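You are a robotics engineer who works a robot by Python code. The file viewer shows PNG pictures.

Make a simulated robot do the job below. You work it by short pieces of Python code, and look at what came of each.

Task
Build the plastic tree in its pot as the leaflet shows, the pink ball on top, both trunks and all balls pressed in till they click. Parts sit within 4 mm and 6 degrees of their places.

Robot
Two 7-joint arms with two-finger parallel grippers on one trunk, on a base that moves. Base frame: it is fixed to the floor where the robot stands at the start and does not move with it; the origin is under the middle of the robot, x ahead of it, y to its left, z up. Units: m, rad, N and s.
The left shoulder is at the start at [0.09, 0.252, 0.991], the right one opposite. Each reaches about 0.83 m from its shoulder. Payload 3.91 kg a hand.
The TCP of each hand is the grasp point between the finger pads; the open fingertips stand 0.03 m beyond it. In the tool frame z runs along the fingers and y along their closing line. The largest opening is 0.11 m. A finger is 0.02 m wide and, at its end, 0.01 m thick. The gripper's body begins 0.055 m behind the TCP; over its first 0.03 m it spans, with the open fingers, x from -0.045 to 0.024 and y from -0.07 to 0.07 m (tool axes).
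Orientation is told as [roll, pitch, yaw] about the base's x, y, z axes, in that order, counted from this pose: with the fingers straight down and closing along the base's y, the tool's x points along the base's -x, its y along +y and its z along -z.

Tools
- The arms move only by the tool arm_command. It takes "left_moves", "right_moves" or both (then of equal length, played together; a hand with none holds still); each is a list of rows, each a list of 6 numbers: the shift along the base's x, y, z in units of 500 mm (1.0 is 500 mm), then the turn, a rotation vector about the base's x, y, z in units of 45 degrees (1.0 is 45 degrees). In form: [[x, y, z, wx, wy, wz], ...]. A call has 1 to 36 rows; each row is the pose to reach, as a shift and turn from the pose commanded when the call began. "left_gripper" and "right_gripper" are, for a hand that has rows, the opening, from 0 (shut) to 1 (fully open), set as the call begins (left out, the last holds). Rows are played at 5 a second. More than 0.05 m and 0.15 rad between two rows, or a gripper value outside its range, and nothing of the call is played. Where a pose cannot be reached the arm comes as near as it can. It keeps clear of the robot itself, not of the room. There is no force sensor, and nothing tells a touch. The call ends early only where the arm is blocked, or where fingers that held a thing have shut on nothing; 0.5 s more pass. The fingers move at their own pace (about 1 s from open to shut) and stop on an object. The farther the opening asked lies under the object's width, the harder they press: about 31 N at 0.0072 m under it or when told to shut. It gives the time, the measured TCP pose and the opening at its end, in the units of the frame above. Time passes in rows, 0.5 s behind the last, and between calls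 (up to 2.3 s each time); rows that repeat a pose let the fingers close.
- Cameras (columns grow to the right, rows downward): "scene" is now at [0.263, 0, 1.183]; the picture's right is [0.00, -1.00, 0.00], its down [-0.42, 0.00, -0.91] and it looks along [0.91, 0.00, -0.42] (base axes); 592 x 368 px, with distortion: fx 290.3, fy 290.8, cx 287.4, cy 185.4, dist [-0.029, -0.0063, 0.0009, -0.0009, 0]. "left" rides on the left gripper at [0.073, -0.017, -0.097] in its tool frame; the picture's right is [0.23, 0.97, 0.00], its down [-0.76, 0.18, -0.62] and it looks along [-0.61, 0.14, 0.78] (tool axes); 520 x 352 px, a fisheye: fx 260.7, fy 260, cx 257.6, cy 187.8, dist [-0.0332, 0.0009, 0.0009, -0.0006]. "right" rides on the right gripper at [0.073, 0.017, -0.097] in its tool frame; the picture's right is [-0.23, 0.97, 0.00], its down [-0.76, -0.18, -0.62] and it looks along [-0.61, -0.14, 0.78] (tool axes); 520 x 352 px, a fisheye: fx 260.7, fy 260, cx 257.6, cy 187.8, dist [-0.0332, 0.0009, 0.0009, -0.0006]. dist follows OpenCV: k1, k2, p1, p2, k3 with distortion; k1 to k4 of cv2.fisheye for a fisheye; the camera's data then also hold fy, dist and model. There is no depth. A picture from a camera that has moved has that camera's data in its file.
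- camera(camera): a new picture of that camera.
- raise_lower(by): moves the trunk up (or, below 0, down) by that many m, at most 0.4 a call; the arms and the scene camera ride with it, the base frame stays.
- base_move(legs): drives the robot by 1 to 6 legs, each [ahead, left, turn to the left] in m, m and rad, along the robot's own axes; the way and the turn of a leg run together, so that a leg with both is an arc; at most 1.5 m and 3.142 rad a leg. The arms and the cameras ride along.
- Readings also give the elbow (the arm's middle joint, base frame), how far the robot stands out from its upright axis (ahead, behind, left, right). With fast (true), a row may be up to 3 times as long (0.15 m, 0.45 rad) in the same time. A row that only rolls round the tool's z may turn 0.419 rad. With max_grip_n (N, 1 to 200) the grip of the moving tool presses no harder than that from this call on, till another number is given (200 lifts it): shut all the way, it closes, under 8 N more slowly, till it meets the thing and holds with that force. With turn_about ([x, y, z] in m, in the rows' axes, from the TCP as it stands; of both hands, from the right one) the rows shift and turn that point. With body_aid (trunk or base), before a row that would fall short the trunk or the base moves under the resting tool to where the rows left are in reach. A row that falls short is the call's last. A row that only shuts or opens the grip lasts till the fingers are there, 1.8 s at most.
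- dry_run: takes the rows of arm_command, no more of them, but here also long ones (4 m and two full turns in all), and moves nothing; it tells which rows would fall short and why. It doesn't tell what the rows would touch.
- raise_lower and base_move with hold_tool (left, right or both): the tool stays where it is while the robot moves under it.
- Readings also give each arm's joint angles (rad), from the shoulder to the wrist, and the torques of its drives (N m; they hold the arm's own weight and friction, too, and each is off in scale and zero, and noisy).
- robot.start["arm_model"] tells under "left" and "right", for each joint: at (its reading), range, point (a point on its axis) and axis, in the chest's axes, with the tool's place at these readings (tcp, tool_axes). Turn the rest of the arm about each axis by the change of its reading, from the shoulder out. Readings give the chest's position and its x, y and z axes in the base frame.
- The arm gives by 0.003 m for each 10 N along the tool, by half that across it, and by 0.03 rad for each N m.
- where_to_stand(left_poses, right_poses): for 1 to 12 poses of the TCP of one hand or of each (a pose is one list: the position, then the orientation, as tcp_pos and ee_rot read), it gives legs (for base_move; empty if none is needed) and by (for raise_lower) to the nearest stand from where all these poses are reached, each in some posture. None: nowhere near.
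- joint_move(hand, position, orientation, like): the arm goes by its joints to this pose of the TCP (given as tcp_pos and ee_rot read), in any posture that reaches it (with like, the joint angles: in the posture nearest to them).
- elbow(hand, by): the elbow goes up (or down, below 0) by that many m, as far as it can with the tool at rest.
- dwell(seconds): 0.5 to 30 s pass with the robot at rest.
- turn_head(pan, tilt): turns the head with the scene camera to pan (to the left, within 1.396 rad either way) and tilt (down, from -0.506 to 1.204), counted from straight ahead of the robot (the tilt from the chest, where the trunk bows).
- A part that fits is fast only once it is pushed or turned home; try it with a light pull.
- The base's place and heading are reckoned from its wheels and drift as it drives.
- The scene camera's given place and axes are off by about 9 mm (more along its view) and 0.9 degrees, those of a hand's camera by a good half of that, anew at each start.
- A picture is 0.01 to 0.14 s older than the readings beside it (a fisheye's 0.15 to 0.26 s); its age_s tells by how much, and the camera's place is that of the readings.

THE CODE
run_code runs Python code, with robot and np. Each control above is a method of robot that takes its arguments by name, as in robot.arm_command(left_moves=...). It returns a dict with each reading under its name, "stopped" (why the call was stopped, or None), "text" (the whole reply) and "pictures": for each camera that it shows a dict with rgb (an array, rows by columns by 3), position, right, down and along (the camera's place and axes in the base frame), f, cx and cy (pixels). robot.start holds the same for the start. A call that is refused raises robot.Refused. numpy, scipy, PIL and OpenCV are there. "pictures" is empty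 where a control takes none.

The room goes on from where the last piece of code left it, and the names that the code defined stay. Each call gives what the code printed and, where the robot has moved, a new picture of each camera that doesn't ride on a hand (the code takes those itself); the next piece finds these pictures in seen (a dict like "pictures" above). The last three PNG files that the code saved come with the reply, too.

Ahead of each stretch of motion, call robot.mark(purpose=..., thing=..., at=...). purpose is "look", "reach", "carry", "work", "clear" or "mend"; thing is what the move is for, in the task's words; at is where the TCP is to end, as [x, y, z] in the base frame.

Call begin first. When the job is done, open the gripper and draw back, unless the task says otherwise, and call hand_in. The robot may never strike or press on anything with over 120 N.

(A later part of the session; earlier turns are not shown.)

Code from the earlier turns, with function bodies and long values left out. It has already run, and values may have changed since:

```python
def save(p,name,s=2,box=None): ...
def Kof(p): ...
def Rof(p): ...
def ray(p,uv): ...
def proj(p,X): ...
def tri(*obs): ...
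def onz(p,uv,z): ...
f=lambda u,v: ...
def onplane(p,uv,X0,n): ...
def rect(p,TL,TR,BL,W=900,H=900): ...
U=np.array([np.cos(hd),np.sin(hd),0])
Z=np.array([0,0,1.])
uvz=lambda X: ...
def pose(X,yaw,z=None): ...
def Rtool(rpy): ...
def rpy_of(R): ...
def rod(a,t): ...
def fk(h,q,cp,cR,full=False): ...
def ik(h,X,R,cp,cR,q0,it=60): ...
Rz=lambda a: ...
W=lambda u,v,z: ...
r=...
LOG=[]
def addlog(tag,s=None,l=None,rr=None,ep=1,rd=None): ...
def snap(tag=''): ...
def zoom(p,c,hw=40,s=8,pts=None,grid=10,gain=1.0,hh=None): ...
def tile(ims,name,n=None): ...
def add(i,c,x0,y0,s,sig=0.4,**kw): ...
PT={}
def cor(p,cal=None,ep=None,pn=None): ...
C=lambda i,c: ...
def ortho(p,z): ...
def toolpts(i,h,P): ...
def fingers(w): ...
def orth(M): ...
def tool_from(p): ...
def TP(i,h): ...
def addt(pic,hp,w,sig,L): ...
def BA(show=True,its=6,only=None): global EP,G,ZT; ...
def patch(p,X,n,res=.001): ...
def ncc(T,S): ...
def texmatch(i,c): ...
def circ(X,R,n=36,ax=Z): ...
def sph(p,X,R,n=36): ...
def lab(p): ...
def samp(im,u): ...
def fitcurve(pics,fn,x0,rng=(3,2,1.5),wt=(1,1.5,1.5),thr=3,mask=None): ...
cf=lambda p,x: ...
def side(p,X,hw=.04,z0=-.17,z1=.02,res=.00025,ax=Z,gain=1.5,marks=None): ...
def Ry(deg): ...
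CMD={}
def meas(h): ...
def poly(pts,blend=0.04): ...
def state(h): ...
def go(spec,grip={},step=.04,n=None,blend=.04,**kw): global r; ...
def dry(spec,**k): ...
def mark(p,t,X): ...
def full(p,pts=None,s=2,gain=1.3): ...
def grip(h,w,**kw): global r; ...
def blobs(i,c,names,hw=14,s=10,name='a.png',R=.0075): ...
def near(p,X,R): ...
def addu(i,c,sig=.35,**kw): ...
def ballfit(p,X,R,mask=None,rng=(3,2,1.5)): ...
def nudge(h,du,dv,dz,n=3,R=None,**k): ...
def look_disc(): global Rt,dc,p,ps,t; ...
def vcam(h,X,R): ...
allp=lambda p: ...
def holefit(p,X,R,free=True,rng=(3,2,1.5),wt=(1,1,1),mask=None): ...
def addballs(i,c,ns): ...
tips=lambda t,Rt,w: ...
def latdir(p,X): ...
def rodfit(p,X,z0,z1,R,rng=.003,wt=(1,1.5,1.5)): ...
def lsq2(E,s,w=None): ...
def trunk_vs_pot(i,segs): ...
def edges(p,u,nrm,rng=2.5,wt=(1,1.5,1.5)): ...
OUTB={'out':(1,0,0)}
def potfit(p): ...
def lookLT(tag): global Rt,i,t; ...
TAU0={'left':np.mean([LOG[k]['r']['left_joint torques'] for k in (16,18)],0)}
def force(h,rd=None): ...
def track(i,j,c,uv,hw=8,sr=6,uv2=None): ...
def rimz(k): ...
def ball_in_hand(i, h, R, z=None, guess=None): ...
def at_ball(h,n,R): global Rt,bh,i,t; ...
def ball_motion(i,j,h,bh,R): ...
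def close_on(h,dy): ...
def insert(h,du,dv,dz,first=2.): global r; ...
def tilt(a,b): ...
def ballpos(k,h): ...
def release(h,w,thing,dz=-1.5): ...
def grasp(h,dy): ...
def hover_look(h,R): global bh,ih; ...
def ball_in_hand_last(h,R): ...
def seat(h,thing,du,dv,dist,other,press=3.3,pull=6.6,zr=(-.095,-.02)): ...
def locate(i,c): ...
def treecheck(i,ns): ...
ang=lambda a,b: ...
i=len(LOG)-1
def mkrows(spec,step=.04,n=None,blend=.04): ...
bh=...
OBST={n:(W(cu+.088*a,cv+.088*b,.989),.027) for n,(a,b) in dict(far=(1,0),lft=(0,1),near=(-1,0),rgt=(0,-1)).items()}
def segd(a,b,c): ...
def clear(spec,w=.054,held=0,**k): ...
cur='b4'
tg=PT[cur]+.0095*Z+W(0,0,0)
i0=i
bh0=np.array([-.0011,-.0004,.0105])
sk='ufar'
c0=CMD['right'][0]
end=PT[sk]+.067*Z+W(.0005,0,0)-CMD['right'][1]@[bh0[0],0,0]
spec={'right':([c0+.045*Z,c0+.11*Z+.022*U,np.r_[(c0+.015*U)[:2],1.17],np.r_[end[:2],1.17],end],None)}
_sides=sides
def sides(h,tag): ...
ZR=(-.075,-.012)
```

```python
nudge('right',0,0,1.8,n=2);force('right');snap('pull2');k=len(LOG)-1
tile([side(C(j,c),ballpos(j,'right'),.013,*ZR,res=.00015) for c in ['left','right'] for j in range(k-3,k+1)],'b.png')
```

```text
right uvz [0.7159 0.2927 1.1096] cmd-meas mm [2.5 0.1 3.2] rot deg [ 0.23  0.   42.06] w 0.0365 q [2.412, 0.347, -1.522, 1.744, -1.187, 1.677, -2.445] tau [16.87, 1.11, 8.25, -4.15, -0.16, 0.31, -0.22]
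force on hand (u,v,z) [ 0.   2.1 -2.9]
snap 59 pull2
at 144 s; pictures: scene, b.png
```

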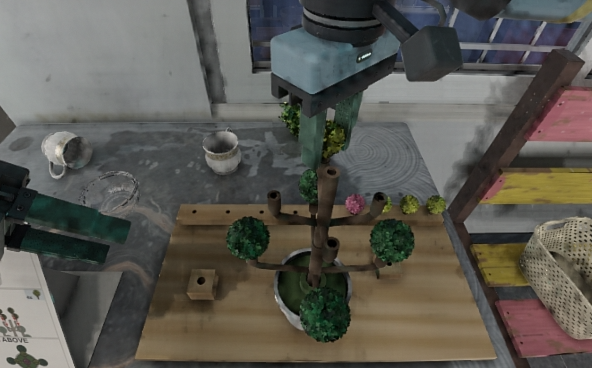

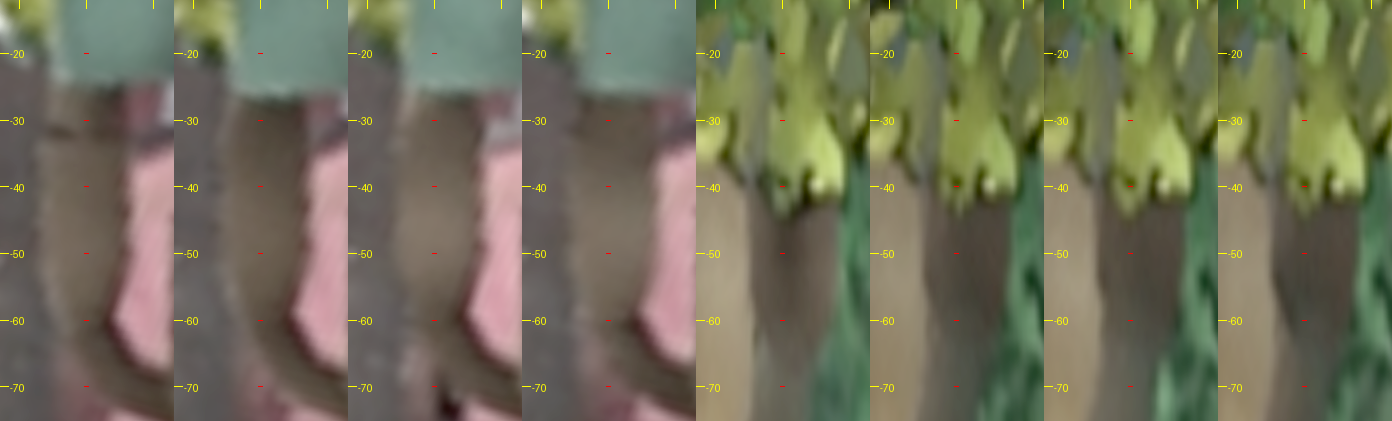

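```python
def fetch(n,yaw,thing,R=.0195,w=.054):
    global cur
    cur=n;tg=PT[cur]+.0095*Z+W(.002,.0013,0);c0=CMD['right'][0]
    spec={'right':([c0+.085*Z,np.r_[tg[:2],1.13],tg],Ry(yaw),(.12,.55))}
    o=dry(spec,blend=.045);print(o,clear(spec,w,blend=.045))
    if not o.startswith('every'): return
    mark('reach',thing,tg)
    go(spec,{'right':w},blend=.045)
    at_ball('right',cur,R)
OBST['B'+sk]=(PT[sk]+.03*Z,.02)
release('right',.054,'light green ball',-2.3)
fetch('b6',38,'light green ball')
```

```text
right uvz [0.7162 0.2916 1.1095] cmd-meas mm [2.2 1.3 1. ] rot deg [ 0.34 -0.06 42.  ] w 0.0545 q [2.41, 0.347, -1.522, 1.744, -1.19, 1.676, -2.445] tau [16.33, 0.26, 7.67, -3.61, -0.05, -0.11, -0.17]
every row is in reach ({'fore': (0.105, 'rgt', 17), 'body': (0.048, 'Bufar', 0), 'cam': (0.096, 'utop', 0), 'fing': (0.007, 'Bufar', 1)}, array([ 1.92,  0.55, -1.76,  1.39, -1.63,  1.3 , -2.95]))
right uvz [0.854  0.1313 0.8225] cmd-meas mm [ 4.5  1.7 -0.6] rot deg [ 0.06  0.   38.22] w 0.0545 q [1.892, 0.564, -1.735, 1.4, -1.653, 1.314, -2.95] tau [18.95, 0.85, 7.71, -0.84, -0.11, -0.17, -0.13]
snap 60 at b6
(array([0.0007, 0.001 , 0.01  ]), 0.0195, np.float64(0.75))
ball in tool mm [-0.1538  0.6195 11.1629] 0.01970016797148354 0.75 by readings [ 0.5913 -0.2409 11.1623]
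at 149 s; pictures: scene, a.png
```

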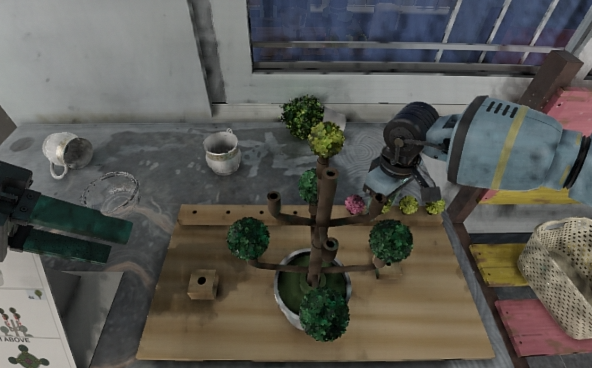

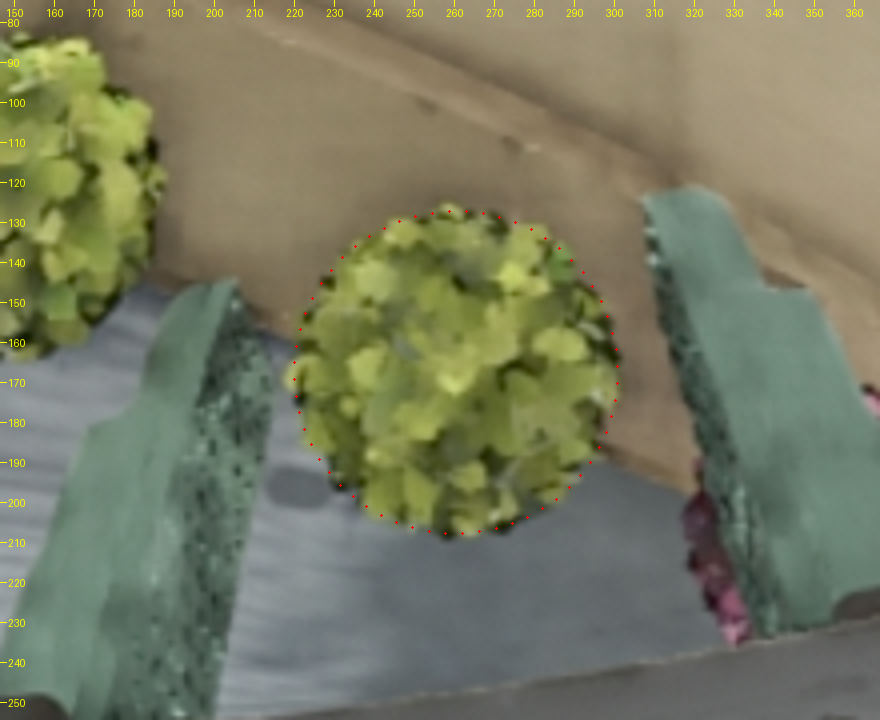

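```python
def bring(s,thing,zc,yaw=None,dy=0,R=.0195,hov=.066):
    global sk,i0
    sk=s;i0=i
    def sp():
        c0=CMD['right'][0];Rr=CMD['right'][1] if yaw is None else Ry(yaw);end=PT[sk]+hov*Z+W(.0008,.0006,0)-Rr@[bh0[0],0,0]
        return {'right':([np.r_[c0[:2],zc],np.r_[end[:2],zc],end],Rr,(.15,.85))}
    o=dry(sp(),blend=.06);print(o,clear(sp(),.038,.057,blend=.06))
    if not o.startswith('every'): return
    grasp('right',dy)
    mark('carry',thing,PT[sk]+.04*Z)
    go(sp(),blend=.06)
    hover_look('right',R)
bh0=np.array([0,.0007,.011])
bring('ulft','light green ball',1.205)
```

```text
every row is in reach ({'fore': (0.106, 'rgt', 0), 'body': (0.071, 'Bufar', 20), 'cam': (0.106, 'rgt', 2), 'fing': (0.017, 'utop', 20), 'held': (0.006, 'ulft', 20)}, array([ 2.46,  0.19, -1.46,  1.74, -1.12,  1.68, -2.21]))
right uvz [0.854  0.1313 0.8225] cmd-meas mm [ 4.5  1.7 -0.6] rot deg [ 0.06 -0.06 38.22] w 0.0362 q [1.892, 0.564, -1.735, 1.4, -1.653, 1.314, -2.95] tau [18.96, 0.47, 7.78, -1.09, -0.04, -0.14, -0.18]
right uvz [0.6651 0.3484 1.138 ] cmd-meas mm [ 0.8  0.2 -0.5] rot deg [ 0.06 -0.06 38.22] w 0.0362 q [2.527, 0.201, -1.522, 1.738, -1.073, 1.628, -2.243] tau [14.41, 2.1, 7.51, -4.37, -0.02, -0.13, -0.15]
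snap 61 tmp
ball moved in hand mm [-0.89 -0.55  0.59] deg [0.47 0.92 0.45] res 0.56
snap 61 tmp
silhouette [-0.9908  0.1557 11.    ] 0.019382723444068866
bh [-0.886   0.1493 11.589 ]
snap 61 hover ulft
ball [0.6675 0.3486 1.1262] socket-ball [ -2.3142  -0.5515 -54.6787]
left e [-0.88 -0.48]  right e [ 0.45 -0.9 ]  scene e [ 0.07 -1.  ]
at 154 s; pictures: scene, b.png
```

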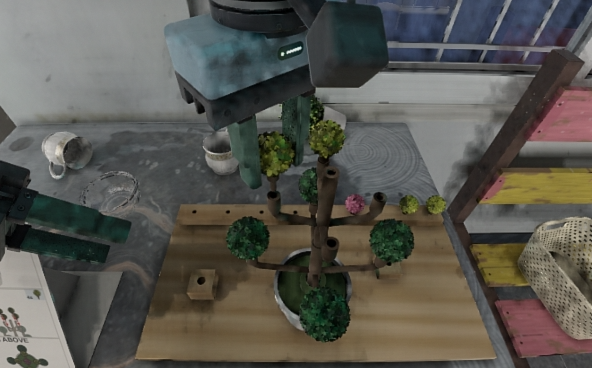

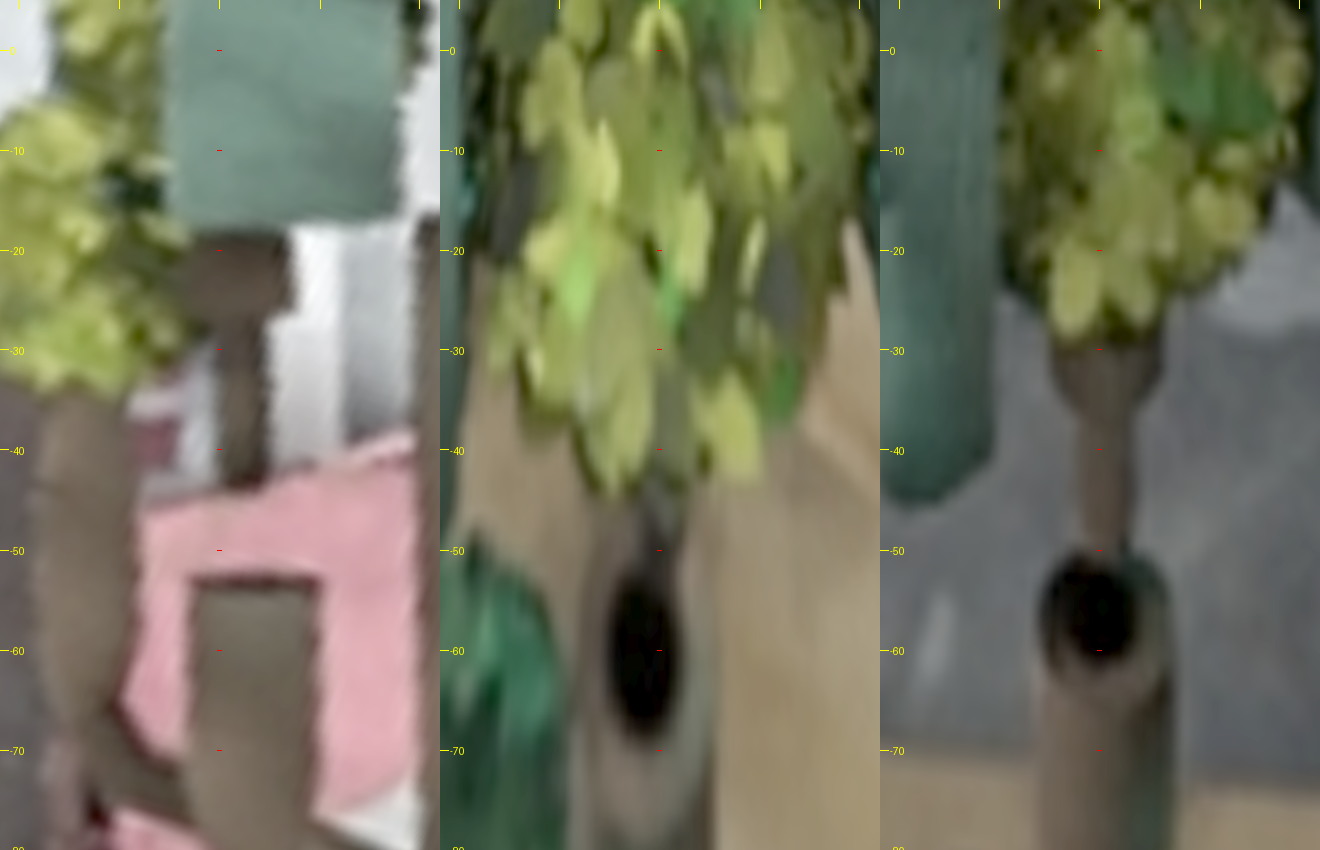

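```python
seat('right','light green ball',-1.6,.55,26.8,'left',press=3.7,pull=6.5,zr=ZR)
```

```text
right uvz [0.662  0.3491 1.1131] cmd-meas mm [2.3 0.2 0.6] rot deg [-0.11 -0.23 38.16] w 0.0362 q [2.508, 0.206, -1.557, 1.789, -1.1, 1.576, -2.217] tau [14.76, 1.69, 7.62, -3.81, 0.33, -0.04, -0.13]
force on hand (u,v,z) [ 1.9  0.5 -0.3]
snap 62 in
went down 24.9
right uvz [0.6623 0.3489 1.111 ] cmd-meas mm [ 2.1  0.3 -4. ] rot deg [-0.23 -0.23 38.27] w 0.0362 q [2.505, 0.204, -1.559, 1.791, -1.107, 1.574, -2.217] tau [9.55, 0.74, 3.6, -1.6, 0.64, 0.04, -0.11]
force on hand (u,v,z) [ 3.1  1.2 13.7]
snap 63 press
right uvz [0.6613 0.3475 1.1108] cmd-meas mm [3.  1.7 2.7] rot deg [-0.23 -0.23 38.27] w 0.0362 q [2.505, 0.204, -1.555, 1.794, -1.105, 1.578, -2.213] tau [14.27, 1.81, 7.44, -3.78, 0.48, -0.08, -0.1]
force on hand (u,v,z) [2.4 0.5 0.5]
snap 64 pull
at 158 s; pictures: scene, b.png
```

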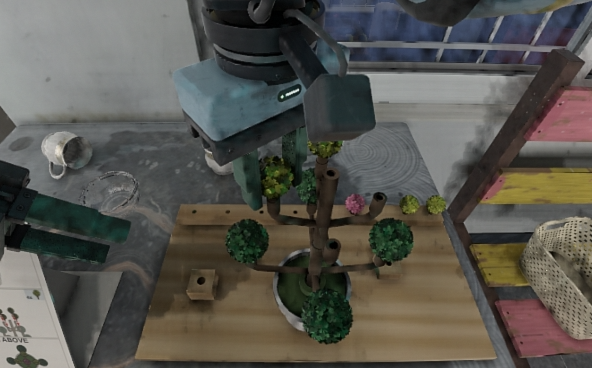

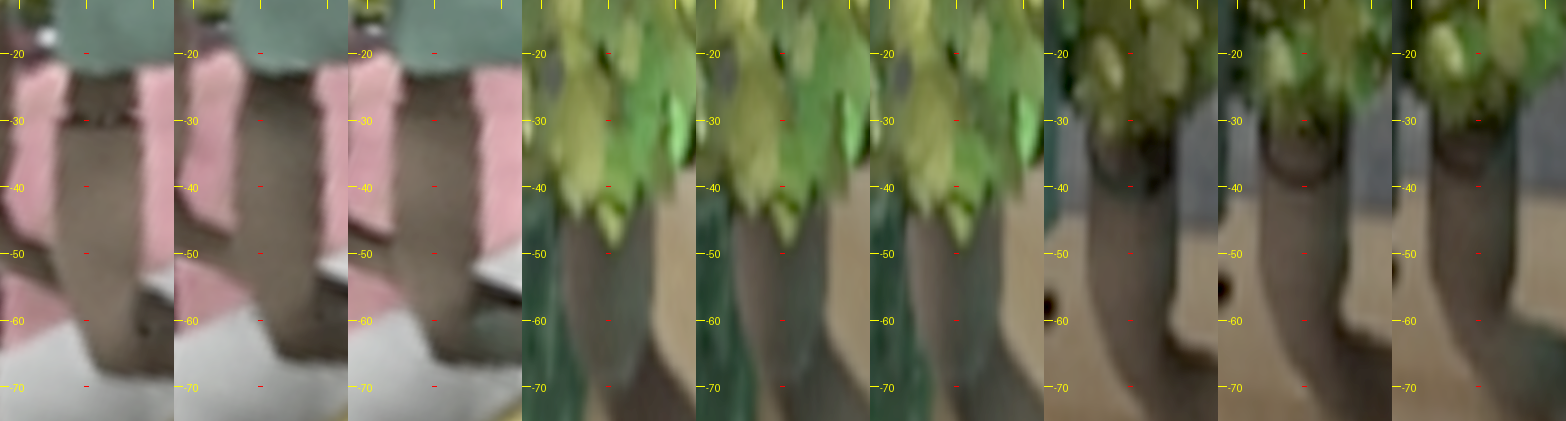

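```python
nudge('right',0,0,3,n=2);force('right');snap('pull2');k=len(LOG)-1
tile([side(C(j,c),ballpos(j,'right'),.013,*ZR,res=.00015) for c in ['left','scene'] for j in range(k-3,k+1)],'b.png')
```

```text
right uvz [0.6614 0.3479 1.1157] cmd-meas mm [2.9 1.4 0.8] rot deg [ 0.   -0.23 38.16] w 0.0362 q [2.508, 0.208, -1.548, 1.789, -1.1, 1.583, -2.215] tau [13.63, 1.64, 6.77, -4.08, 0.12, 0.22, -0.13]
force on hand (u,v,z) [0.7 1.6 2.1]
snap 65 pull2
at 159 s; pictures: scene, b.png
```

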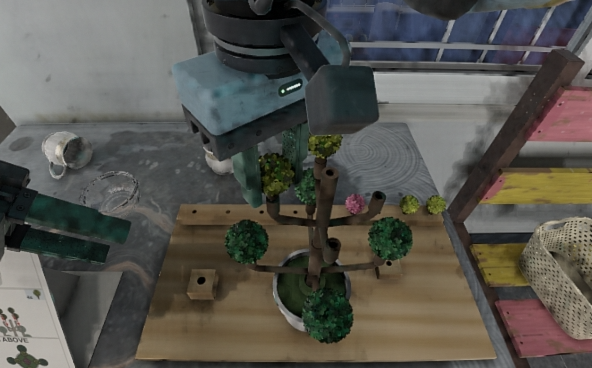

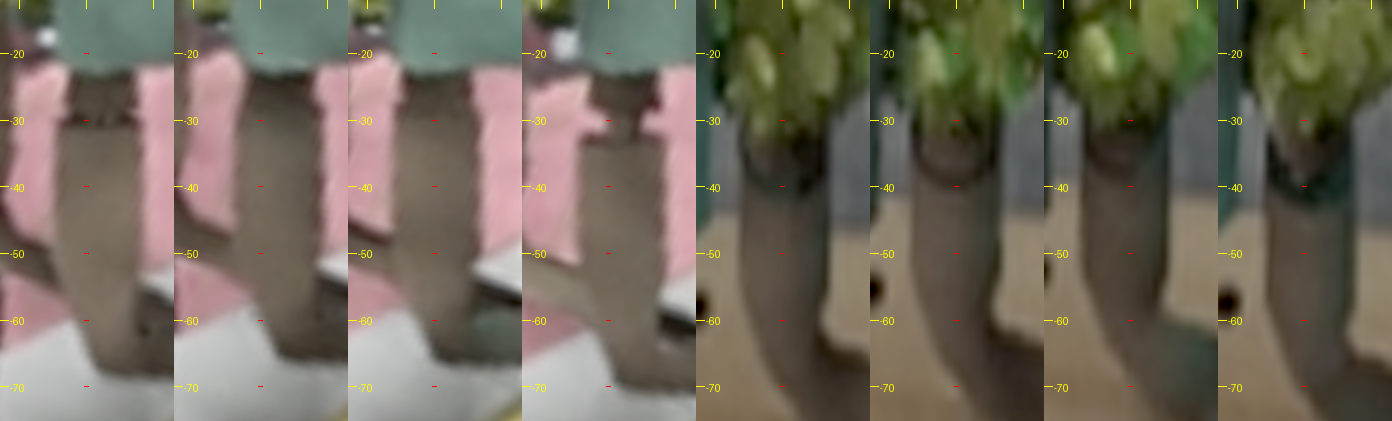

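```python
for k in range(62,66): ball_motion(61,k,'right',bh,.0195)
for k in range(56,60): ball_motion(55,k,'right',np.array([-.002,.001,.0095]),.0195)
mark('mend','light green ball',CMD['right'][0]+.018*Z)
c0=CMD['right'][0]
go({'right':([c0+.018*Z+.0005*U],None)},n=4)
TAU0['right']=np.mean([r['right_joint torques'],LOG[61]['r']['right_joint torques']],0)
sides('right','rehover');ball_motion(61,i,'right',bh,.0195)
```

```text
ball moved in hand mm [-0.24  0.05  0.04] deg [-0.21 -0.82 -0.27] res 0.57
ball moved in hand mm [-0.07 -0.14  0.03] deg [ 0.19 -0.04  0.14] res 0.56
ball moved in hand mm [ 0.05 -0.13 -0.31] deg [ 0.7  -0.19 -0.03] res 0.51
ball moved in hand mm [ 0.08  0.24 -0.09] deg [-0.88  0.14 -0.6 ] res 0.44
ball moved in hand mm [-0.4   0.04  0.02] deg [-0.17 -1.35 -0.27] res 0.25
ball moved in hand mm [-0.34 -0.08  0.23] deg [-0.01 -0.71 -0.06] res 0.27
ball moved in hand mm [-0.46 -0.04  0.28] deg [-0.2  -0.85 -0.1 ] res 0.25
ball moved in hand mm [-0.45 -0.03  0.21] deg [-0.14 -1.03 -0.27] res 0.26
right uvz [0.662  0.3492 1.1324] cmd-meas mm [2.9 0.1 2.1] rot deg [-0.11 -0.17 38.16] w 0.0362 q [2.527, 0.197, -1.524, 1.756, -1.075, 1.618, -2.225] tau [14.71, 2.69, 7.56, -4.46, 0.04, -0.15, -0.21]
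snap 66 rehover
ball [0.662  0.3496 1.1218] socket-ball [  3.1632  -1.5504 -50.2855]
left e [-0.89 -0.46]  right e [ 0.44 -0.9 ]  scene e [ 0.08 -1.  ]  
ball moved in hand mm [-0.    0.02 -0.16] deg [ 0.06 -0.32 -0.07] res 0.28
at 160 s; pictures: scene, b.png
```

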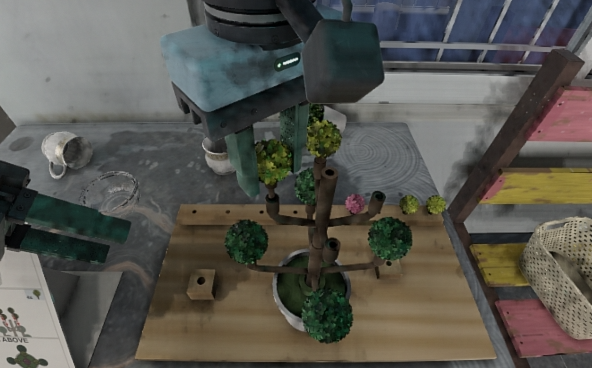

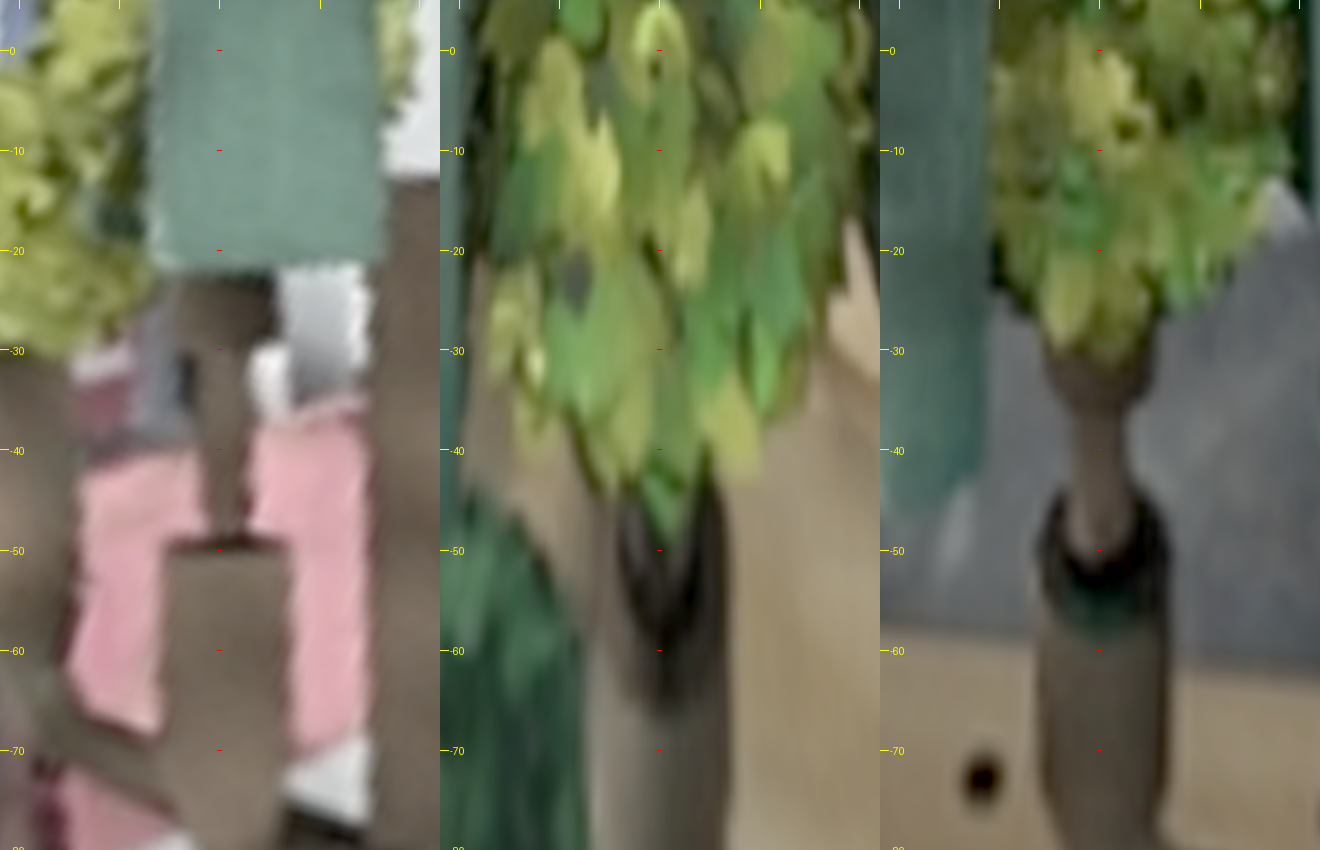

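```python
seat('right','light green ball',-.2,-.2,22.7,'left',press=7.5,pull=10.3,zr=ZR)
```

```text
right uvz [0.6621 0.3489 1.1133] cmd-meas mm [2.6 0.2 1.5] rot deg [ 0.   -0.17 38.16] w 0.0362 q [2.512, 0.204, -1.559, 1.789, -1.096, 1.574, -2.217] tau [14.01, 1.59, 7.09, -4.61, -0.09, -0.08, -0.17]
force on hand (u,v,z) [-0.4 -0.   1.6]
snap 67 in
went down 19.1
right uvz [0.6616 0.3482 1.1117] cmd-meas mm [ 3.1  0.8 -7.4] rot deg [-0.11 -0.34 38.16] w 0.0362 q [2.505, 0.204, -1.56, 1.791, -1.105, 1.571, -2.217] tau [8.24, 0.05, 1.51, -2.19, -0.18, 0.07, -0.17]
force on hand (u,v,z) [-1.1  0.8 19.5]
snap 68 press
right uvz [0.6618 0.3478 1.112 ] cmd-meas mm [2.9 1.3 2.6] rot deg [-0.11 -0.17 38.16] w 0.0362 q [2.506, 0.202, -1.557, 1.789, -1.103, 1.576, -2.213] tau [15.52, 2.5, 8.63, -4.85, -0.12, -0.16, -0.13]
force on hand (u,v,z) [-0.5 -0.3 -3.2]
snap 69 pull
at 164 s; pictures: scene, b.png
```

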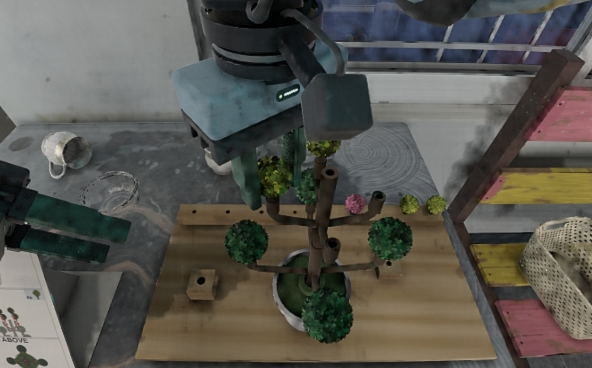

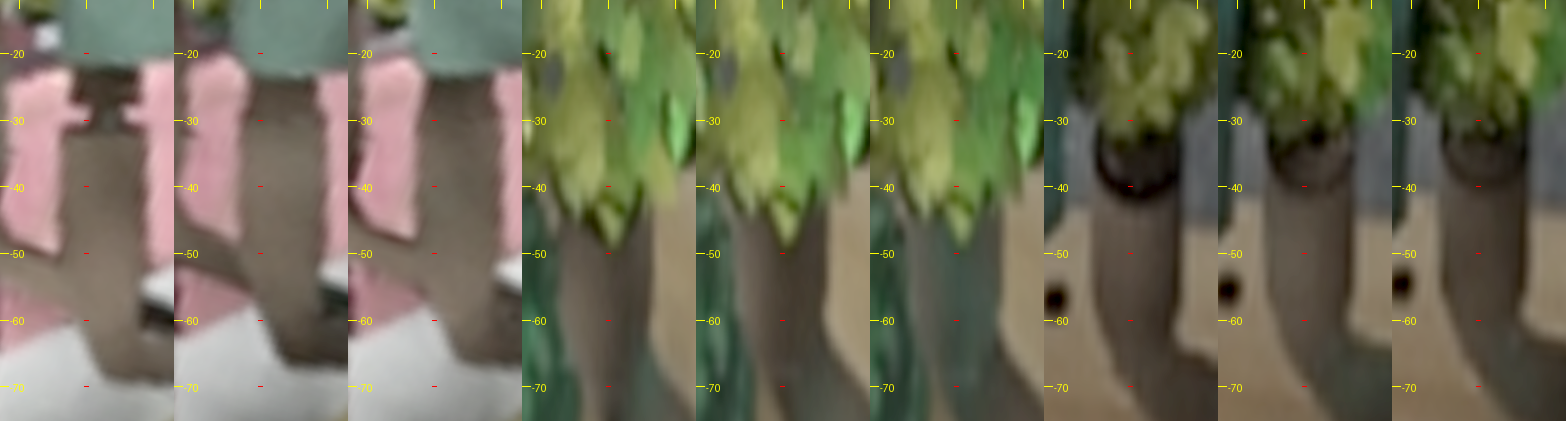

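```python
snap('still');k=len(LOG)-1;u=proj(C(k,'left'),ballpos(k,'right')-.029*Z);o=track(k-1,k,'left',tuple(u),6);print(o)
if o[1]>.97:
    OBST['B'+sk]=(PT[sk]+.03*Z,.02)
    release('right',.051,'light green ball',-2.5)
    fetch('b7',33,'light green ball',w=.051)
    def treecheck(i,ns):
        print(locate(i,'scene'));p=C(i,'scene');print('pot',uvz(potfit(p)[0]));o={};ims=[]
        for n in ns:
            X,R,e=holefit(p,PT[n],.0035,free=False,rng=(5,3,2),wt=OUTB);o[n]=X;print(n,uvz(X),1000*uvz(X-PT[n]),e);ims.append(zoom(p,proj(p,X),12,10,proj(p,circ(X,.0035,12)),gain=1.6))
        tile(ims,'c.png');return o
    treecheck(54,['unear','urgt','utop']);TK=treecheck(i,['unear','urgt','utop'])
```

```text
snap 70 still
(array([0.06, 0.08]), 1.0)
right uvz [0.6627 0.3486 1.1124] cmd-meas mm [ 1.9  0.5 -0.3] rot deg [-0.11 -0.23 38.16] w 0.0514 q [2.505, 0.202, -1.557, 1.789, -1.105, 1.576, -2.213] tau [14.12, 2.5, 7.33, -4.51, 0.02, -0.16, -0.17]
every row is in reach ({'fore': (0.124, 'Bulft', 0), 'body': (0.05, 'Bulft', 0), 'cam': (0.103, 'Bulft', 0), 'fing': (0.004, 'Bulft', 0)}, array([ 1.95,  0.67, -1.81,  1.4 , -1.6 ,  1.27, -2.96]))
right uvz [0.8543 0.0722 0.8219] cmd-meas mm [3.9 2.8 0.3] rot deg [ 0.11 -0.29 33.23] w 0.0514 q [1.941, 0.682, -1.799, 1.426, -1.606, 1.271, -2.962] tau [18.32, 1.03, 7.64, -1.08, -0.13, -0.23, -0.14]
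snap 71 at b7
(array([-0.0033,  0.0004,  0.0129]), 0.0195, np.float64(0.9))
ball in tool mm [-1.4263  0.6936 10.2572] 0.01903486617500111 0.92 by readings [-0.8604  0.2412 10.2587]
(53, array([ 0.1, -0. , -0.2, -0. ,  0.4, -0.4]))
pot [0.6633 0.294  0.8608]
unear [0.6099 0.2947 1.0715] [-0.0636 -0.113   0.    ] 0.84
urgt [0.6637 0.2401 1.0715] [0.4778 0.3981 0.    ] 0.08
utop [0.6643 0.2933 1.1065] [ 0.0668 -0.5864  0.    ] 0.18
(55, array([ 0.1,  0. , -0.2,  0.1,  0.4, -0.5]))
pot [0.6624 0.2952 0.8608]
unear [0.6087 0.2931 1.0715] [-1.3248 -1.7883  0.    ] 0.14
urgt [0.6642 0.2405 1.0715] [0.9492 0.7816 0.    ] 0.23
utop [0.6637 0.2956 1.1065] [-0.5445  1.7086  0.    ] 0.16
at 169 s; pictures: scene, a.png, c.png
```

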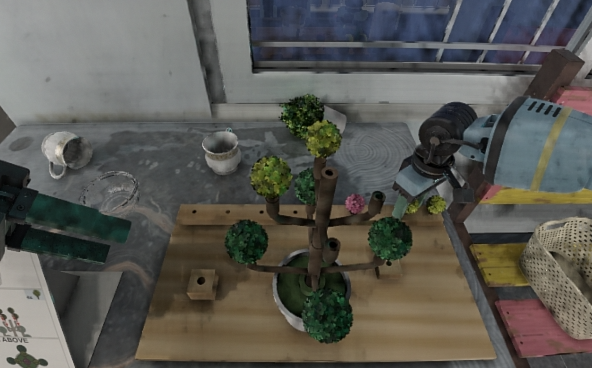

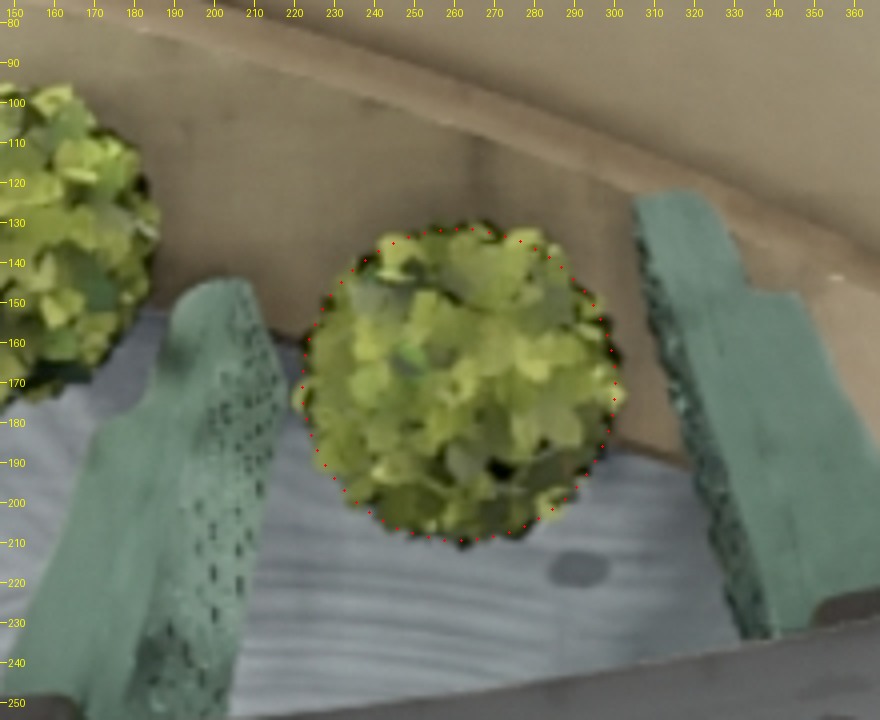

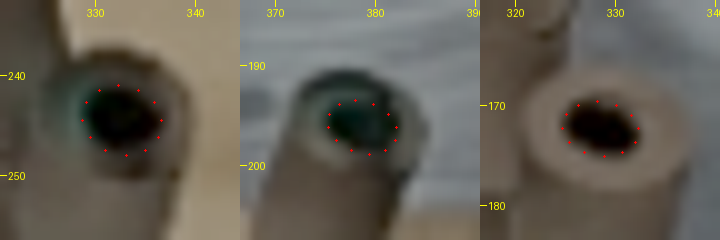

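```python
PT.update(TK)
bh0=np.array([-.0017,.0006,.0107])
bring('urgt','light green ball',1.19,yaw=38)
```

```text
every row is in reach ({'fore': (0.14, 'rgt', 0), 'body': (0.075, 'Bulft', 19), 'cam': (0.143, 'rgt', 2), 'fing': (0.016, 'utop', 19), 'held': (0.006, 'urgt', 18)}, array([ 2.45,  0.51, -1.42,  1.97, -1.1 ,  1.74, -2.28]))
right uvz [0.8542 0.072  0.8218] cmd-meas mm [4.  3.1 0.4] rot deg [ 0.11 -0.29 33.23] w 0.0365 q [1.941, 0.682, -1.799, 1.426, -1.606, 1.269, -2.962] tau [18.44, 0.59, 8.05, -1.3, -0.04, -0.14, -0.17]
right uvz [0.6595 0.2399 1.1349] cmd-meas mm [4.1 0.1 2.6] rot deg [-0.23  0.11 37.99] w 0.0365 q [2.485, 0.518, -1.466, 1.984, -1.08, 1.705, -2.281] tau [13.68, 0.48, 7.2, -4.6, -0.02, -0.07, -0.21]
snap 72 tmp
ball moved in hand mm [ 0.66 -0.84 -0.22] deg [-0.96  4.09 -0.46] res 1.23
snap 72 tmp
silhouette [-2.0306  0.1931 10.7   ] 0.019764721274670286
bh [-1.0371 -0.236  10.4829]
snap 72 hover urgt
ball [0.6623 0.2414 1.126 ] socket-ball [  1.901   -0.8617 -54.5273]
left e [-0.94 -0.34]  right e [ 0.44 -0.9 ]  scene e [-0.45 -0.89]
at 174 s; pictures: scene, b.png
```

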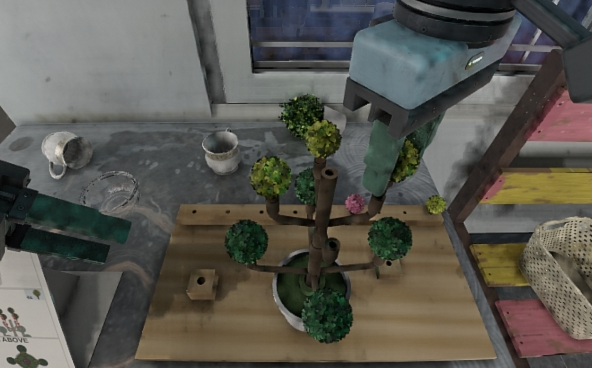

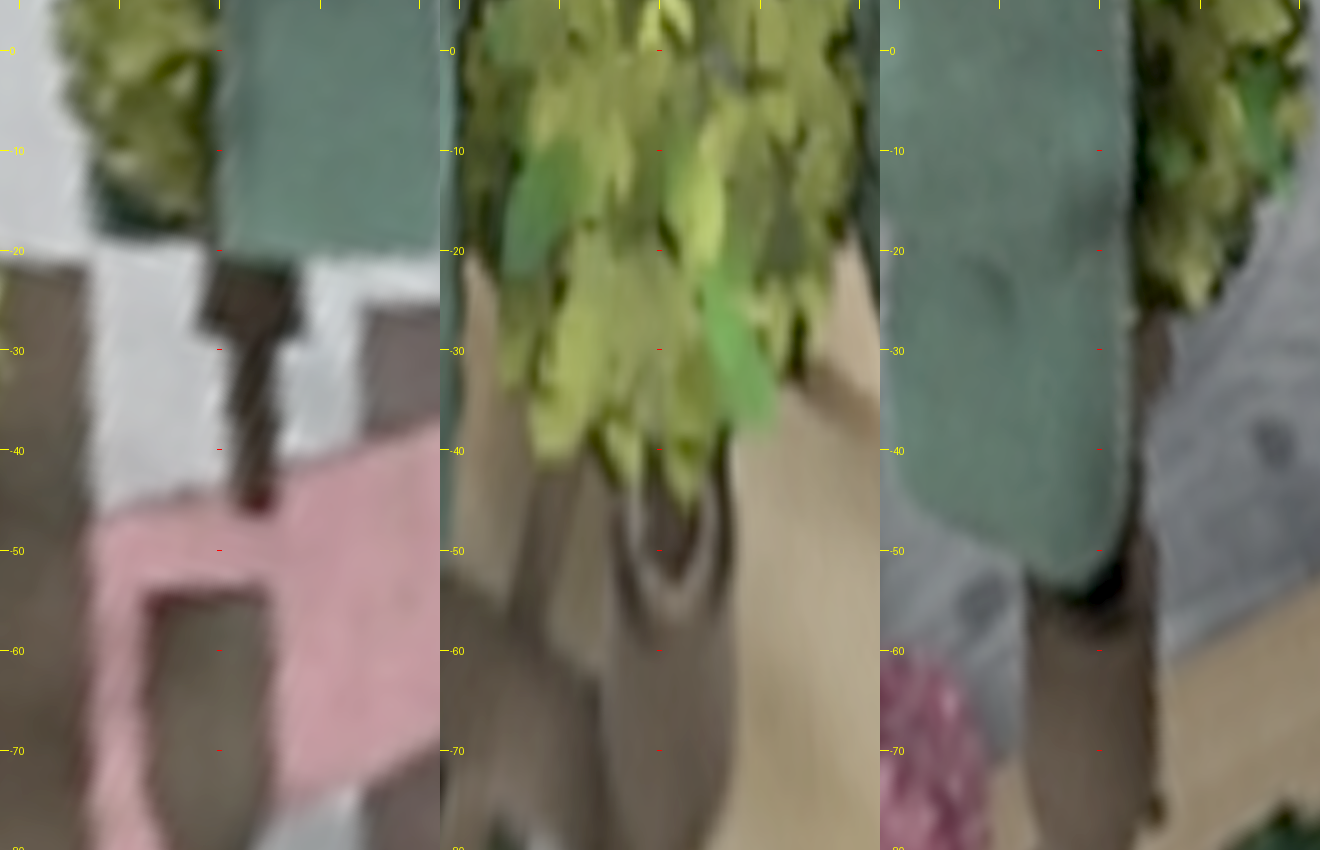

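```python
nudge('right',3.2,1.6,-4,n=2)
TAU0['right']=np.mean([r['right_joint torques'],TAU0['right']],0)
sides('right','hover2')
```

```text
right uvz [0.6632 0.24   1.1311] cmd-meas mm [3.7 1.7 2.4] rot deg [-0.23  0.11 37.99] w 0.0365 q [2.477, 0.518, -1.47, 1.981, -1.093, 1.702, -2.288] tau [14.02, 0.06, 7.24, -4.16, -0.09, -0.23, -0.18]
snap 73 hover2
ball [0.6667 0.2413 1.1217] socket-ball [ -2.491   -0.7703 -50.1511]
left e [-0.94 -0.35]  right e [ 0.43 -0.9 ]  scene e [-0.44 -0.9 ]
at 175 s; pictures: scene, b.png
```

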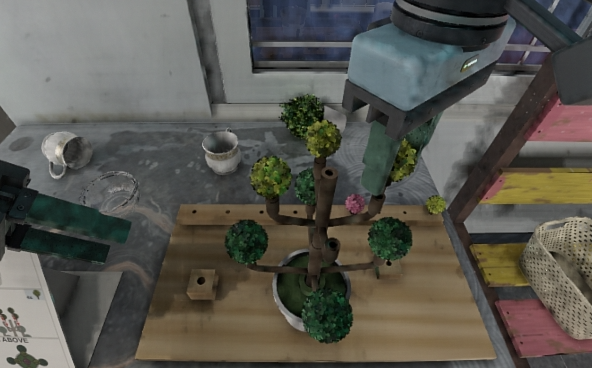

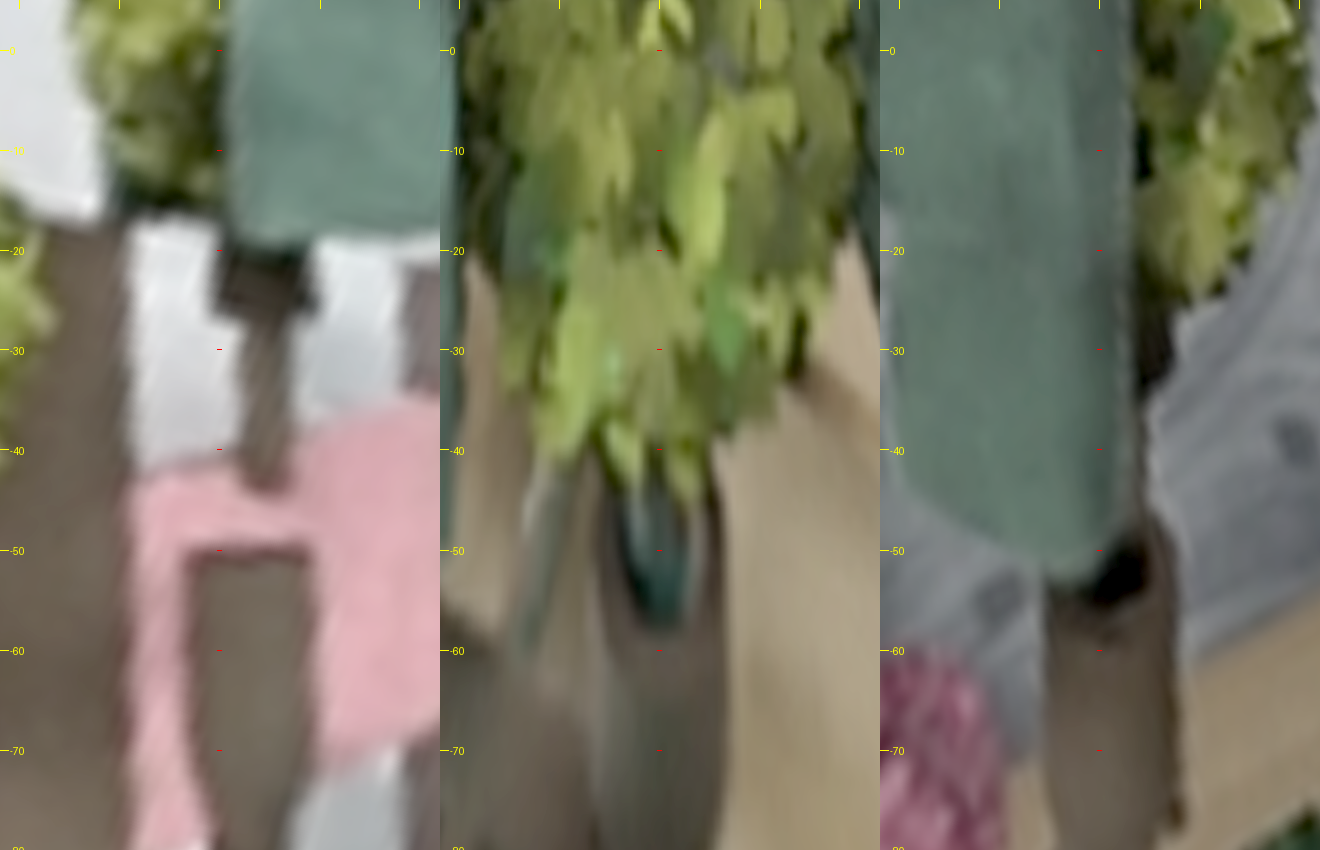

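```python
seat('right','light green ball',1.0,1.0,23.0,'left',press=6.5,pull=9.2,zr=ZR)
```

```text
right uvz [0.6656 0.2411 1.1132] cmd-meas mm [2.2 1.5 0.3] rot deg [-0.23  0.11 37.99] w 0.0365 q [2.443, 0.517, -1.487, 2.004, -1.131, 1.679, -2.276] tau [14.04, -0.88, 7.24, -4.1, -0.26, -0.67, -0.12]
force on hand (u,v,z) [-0.9 -2.8  0.9]
snap 74 in
went down 17.9
right uvz [0.6648 0.2412 1.1104] cmd-meas mm [ 3.1  1.5 -6.4] rot deg [-0.06 -0.17 38.04] w 0.0365 q [2.435, 0.522, -1.485, 2.011, -1.14, 1.674, -2.276] tau [8.51, -2.73, 3.0, -2.79, -0.29, -1.14, -0.16]
force on hand (u,v,z) [-1.4 -5.4 16.9]
snap 75 press
right uvz [0.6652 0.2418 1.112 ] cmd-meas mm [2.6 0.8 1.2] rot deg [ 0.06 -0.06 38.04] w 0.0365 q [2.449, 0.522, -1.497, 2.011, -1.131, 1.665, -2.279] tau [14.64, 0.36, 8.39, -4.36, -0.09, -0.23, -0.2]
force on hand (u,v,z) [ 0.  -0.5 -3.1]
snap 76 pull
at 178 s; pictures: scene, b.png
```

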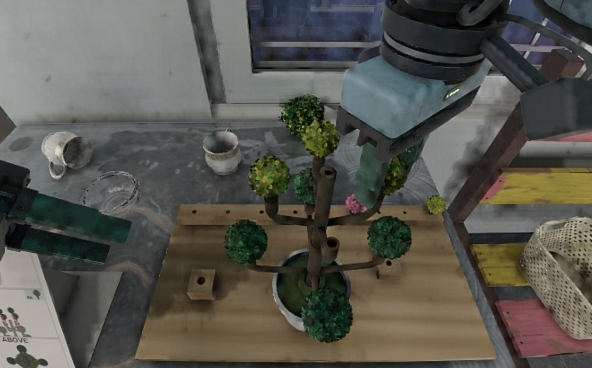

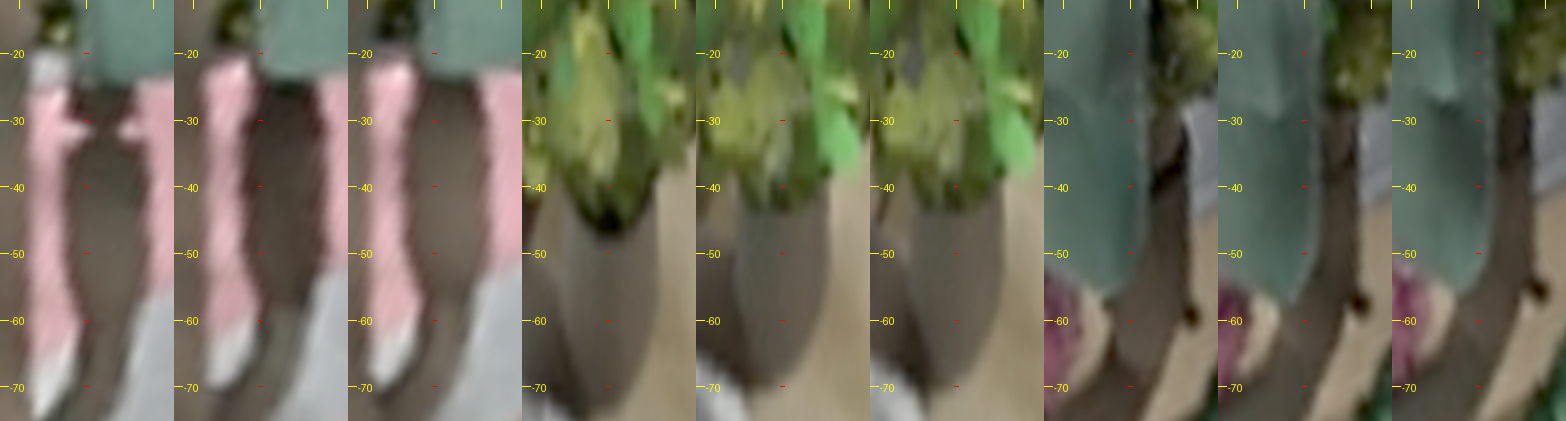

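```python
OBST['B'+sk]=(PT[sk]+.03*Z,.02)
release('right',.054,'light green ball',-2.5)
fetch('b8',20,'light green ball')
TK=treecheck(i,['unear','utop'])
```

```text
right uvz [0.6662 0.2418 1.1093] cmd-meas mm [1.7 0.9 1.4] rot deg [ 0.06 -0.06 38.04] w 0.0545 q [2.445, 0.522, -1.497, 2.009, -1.134, 1.663, -2.281] tau [14.44, -0.61, 7.06, -4.15, -0.02, -0.08, -0.15]
every row is in reach ({'fore': (0.121, 'Burgt', 0), 'body': (0.048, 'Burgt', 0), 'cam': (0.099, 'Burgt', 0), 'fing': (0.006, 'Burgt', 0)}, array([ 1.91,  0.77, -1.75,  1.39, -1.61,  1.29, -2.86]))
right uvz [0.855  0.0153 0.82  ] cmd-meas mm [2.5 1.6 2.2] rot deg [ 0.34  0.17 20.11] w 0.0545 q [1.906, 0.784, -1.751, 1.396, -1.611, 1.286, -2.864] tau [17.9, 0.84, 8.09, -1.31, -0.09, -0.15, -0.17]
snap 77 at b8
(array([-0.001 , -0.0007,  0.0115]), 0.0195, np.float64(0.91))
ball in tool mm [1.1348 0.2886 8.1087] 0.018644759007134762 1.01 by readings [1.54   0.2459 8.1133]
(49, array([-0.2, -0.3, -0.3, -0.2,  0.7, -0.4]))
pot [0.6626 0.2951 0.8608]
unear [0.6097 0.2935 1.0715] [0.9911 0.4489 0.    ] 0.28
utop [0.6643 0.2958 1.1065] [0.6926 0.1449 0.    ] 0.23
at 183 s; pictures: scene, a.png, c.png
```

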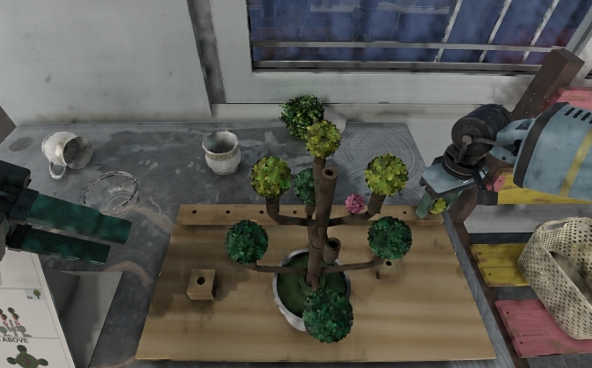

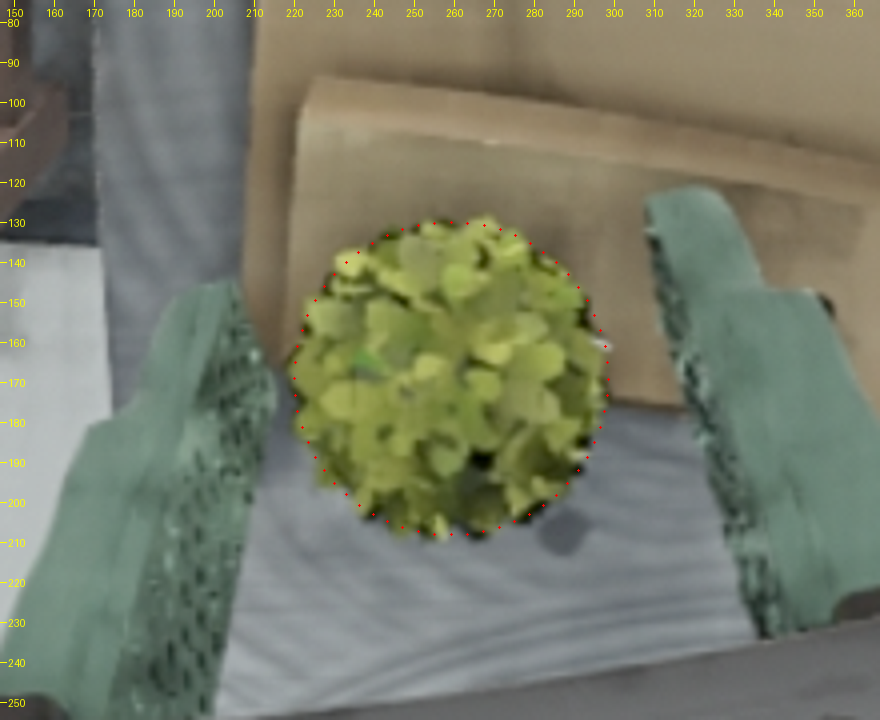

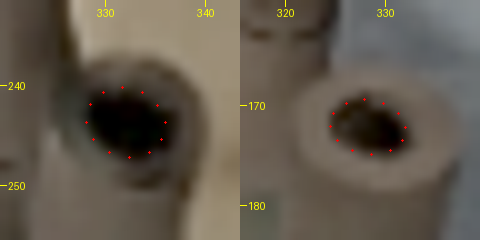

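```python
PT.update(TK);PT['unear']=PT['unear']+.001*U
bh0=np.array([0.,0.,.0098])
bring('unear','light green ball',1.21,yaw=45,hov=.063)
```

```text
right hand would fall short: row 10, 11, 19 (row 10: joint 6, 7 at its end (1 is at the shoulder); short by 0.041 m and 0.035 rad; another posture of the arm reaches the last pose; with body_aid the robot looks for a place from which the rows are in reach) ({'fore': (0.14, 'Burgt', 23), 'body': (0.068, 'Burgt', 22), 'cam': (0.142, 'Burgt', 23), 'fing': (0.017, 'utop', 22), 'held': (0.003, 'unear', 23)}, array([ 2.51,  0.36, -1.43,  2.02, -1.03,  1.64, -2.21]))
at 183 s; pictures: scene
```

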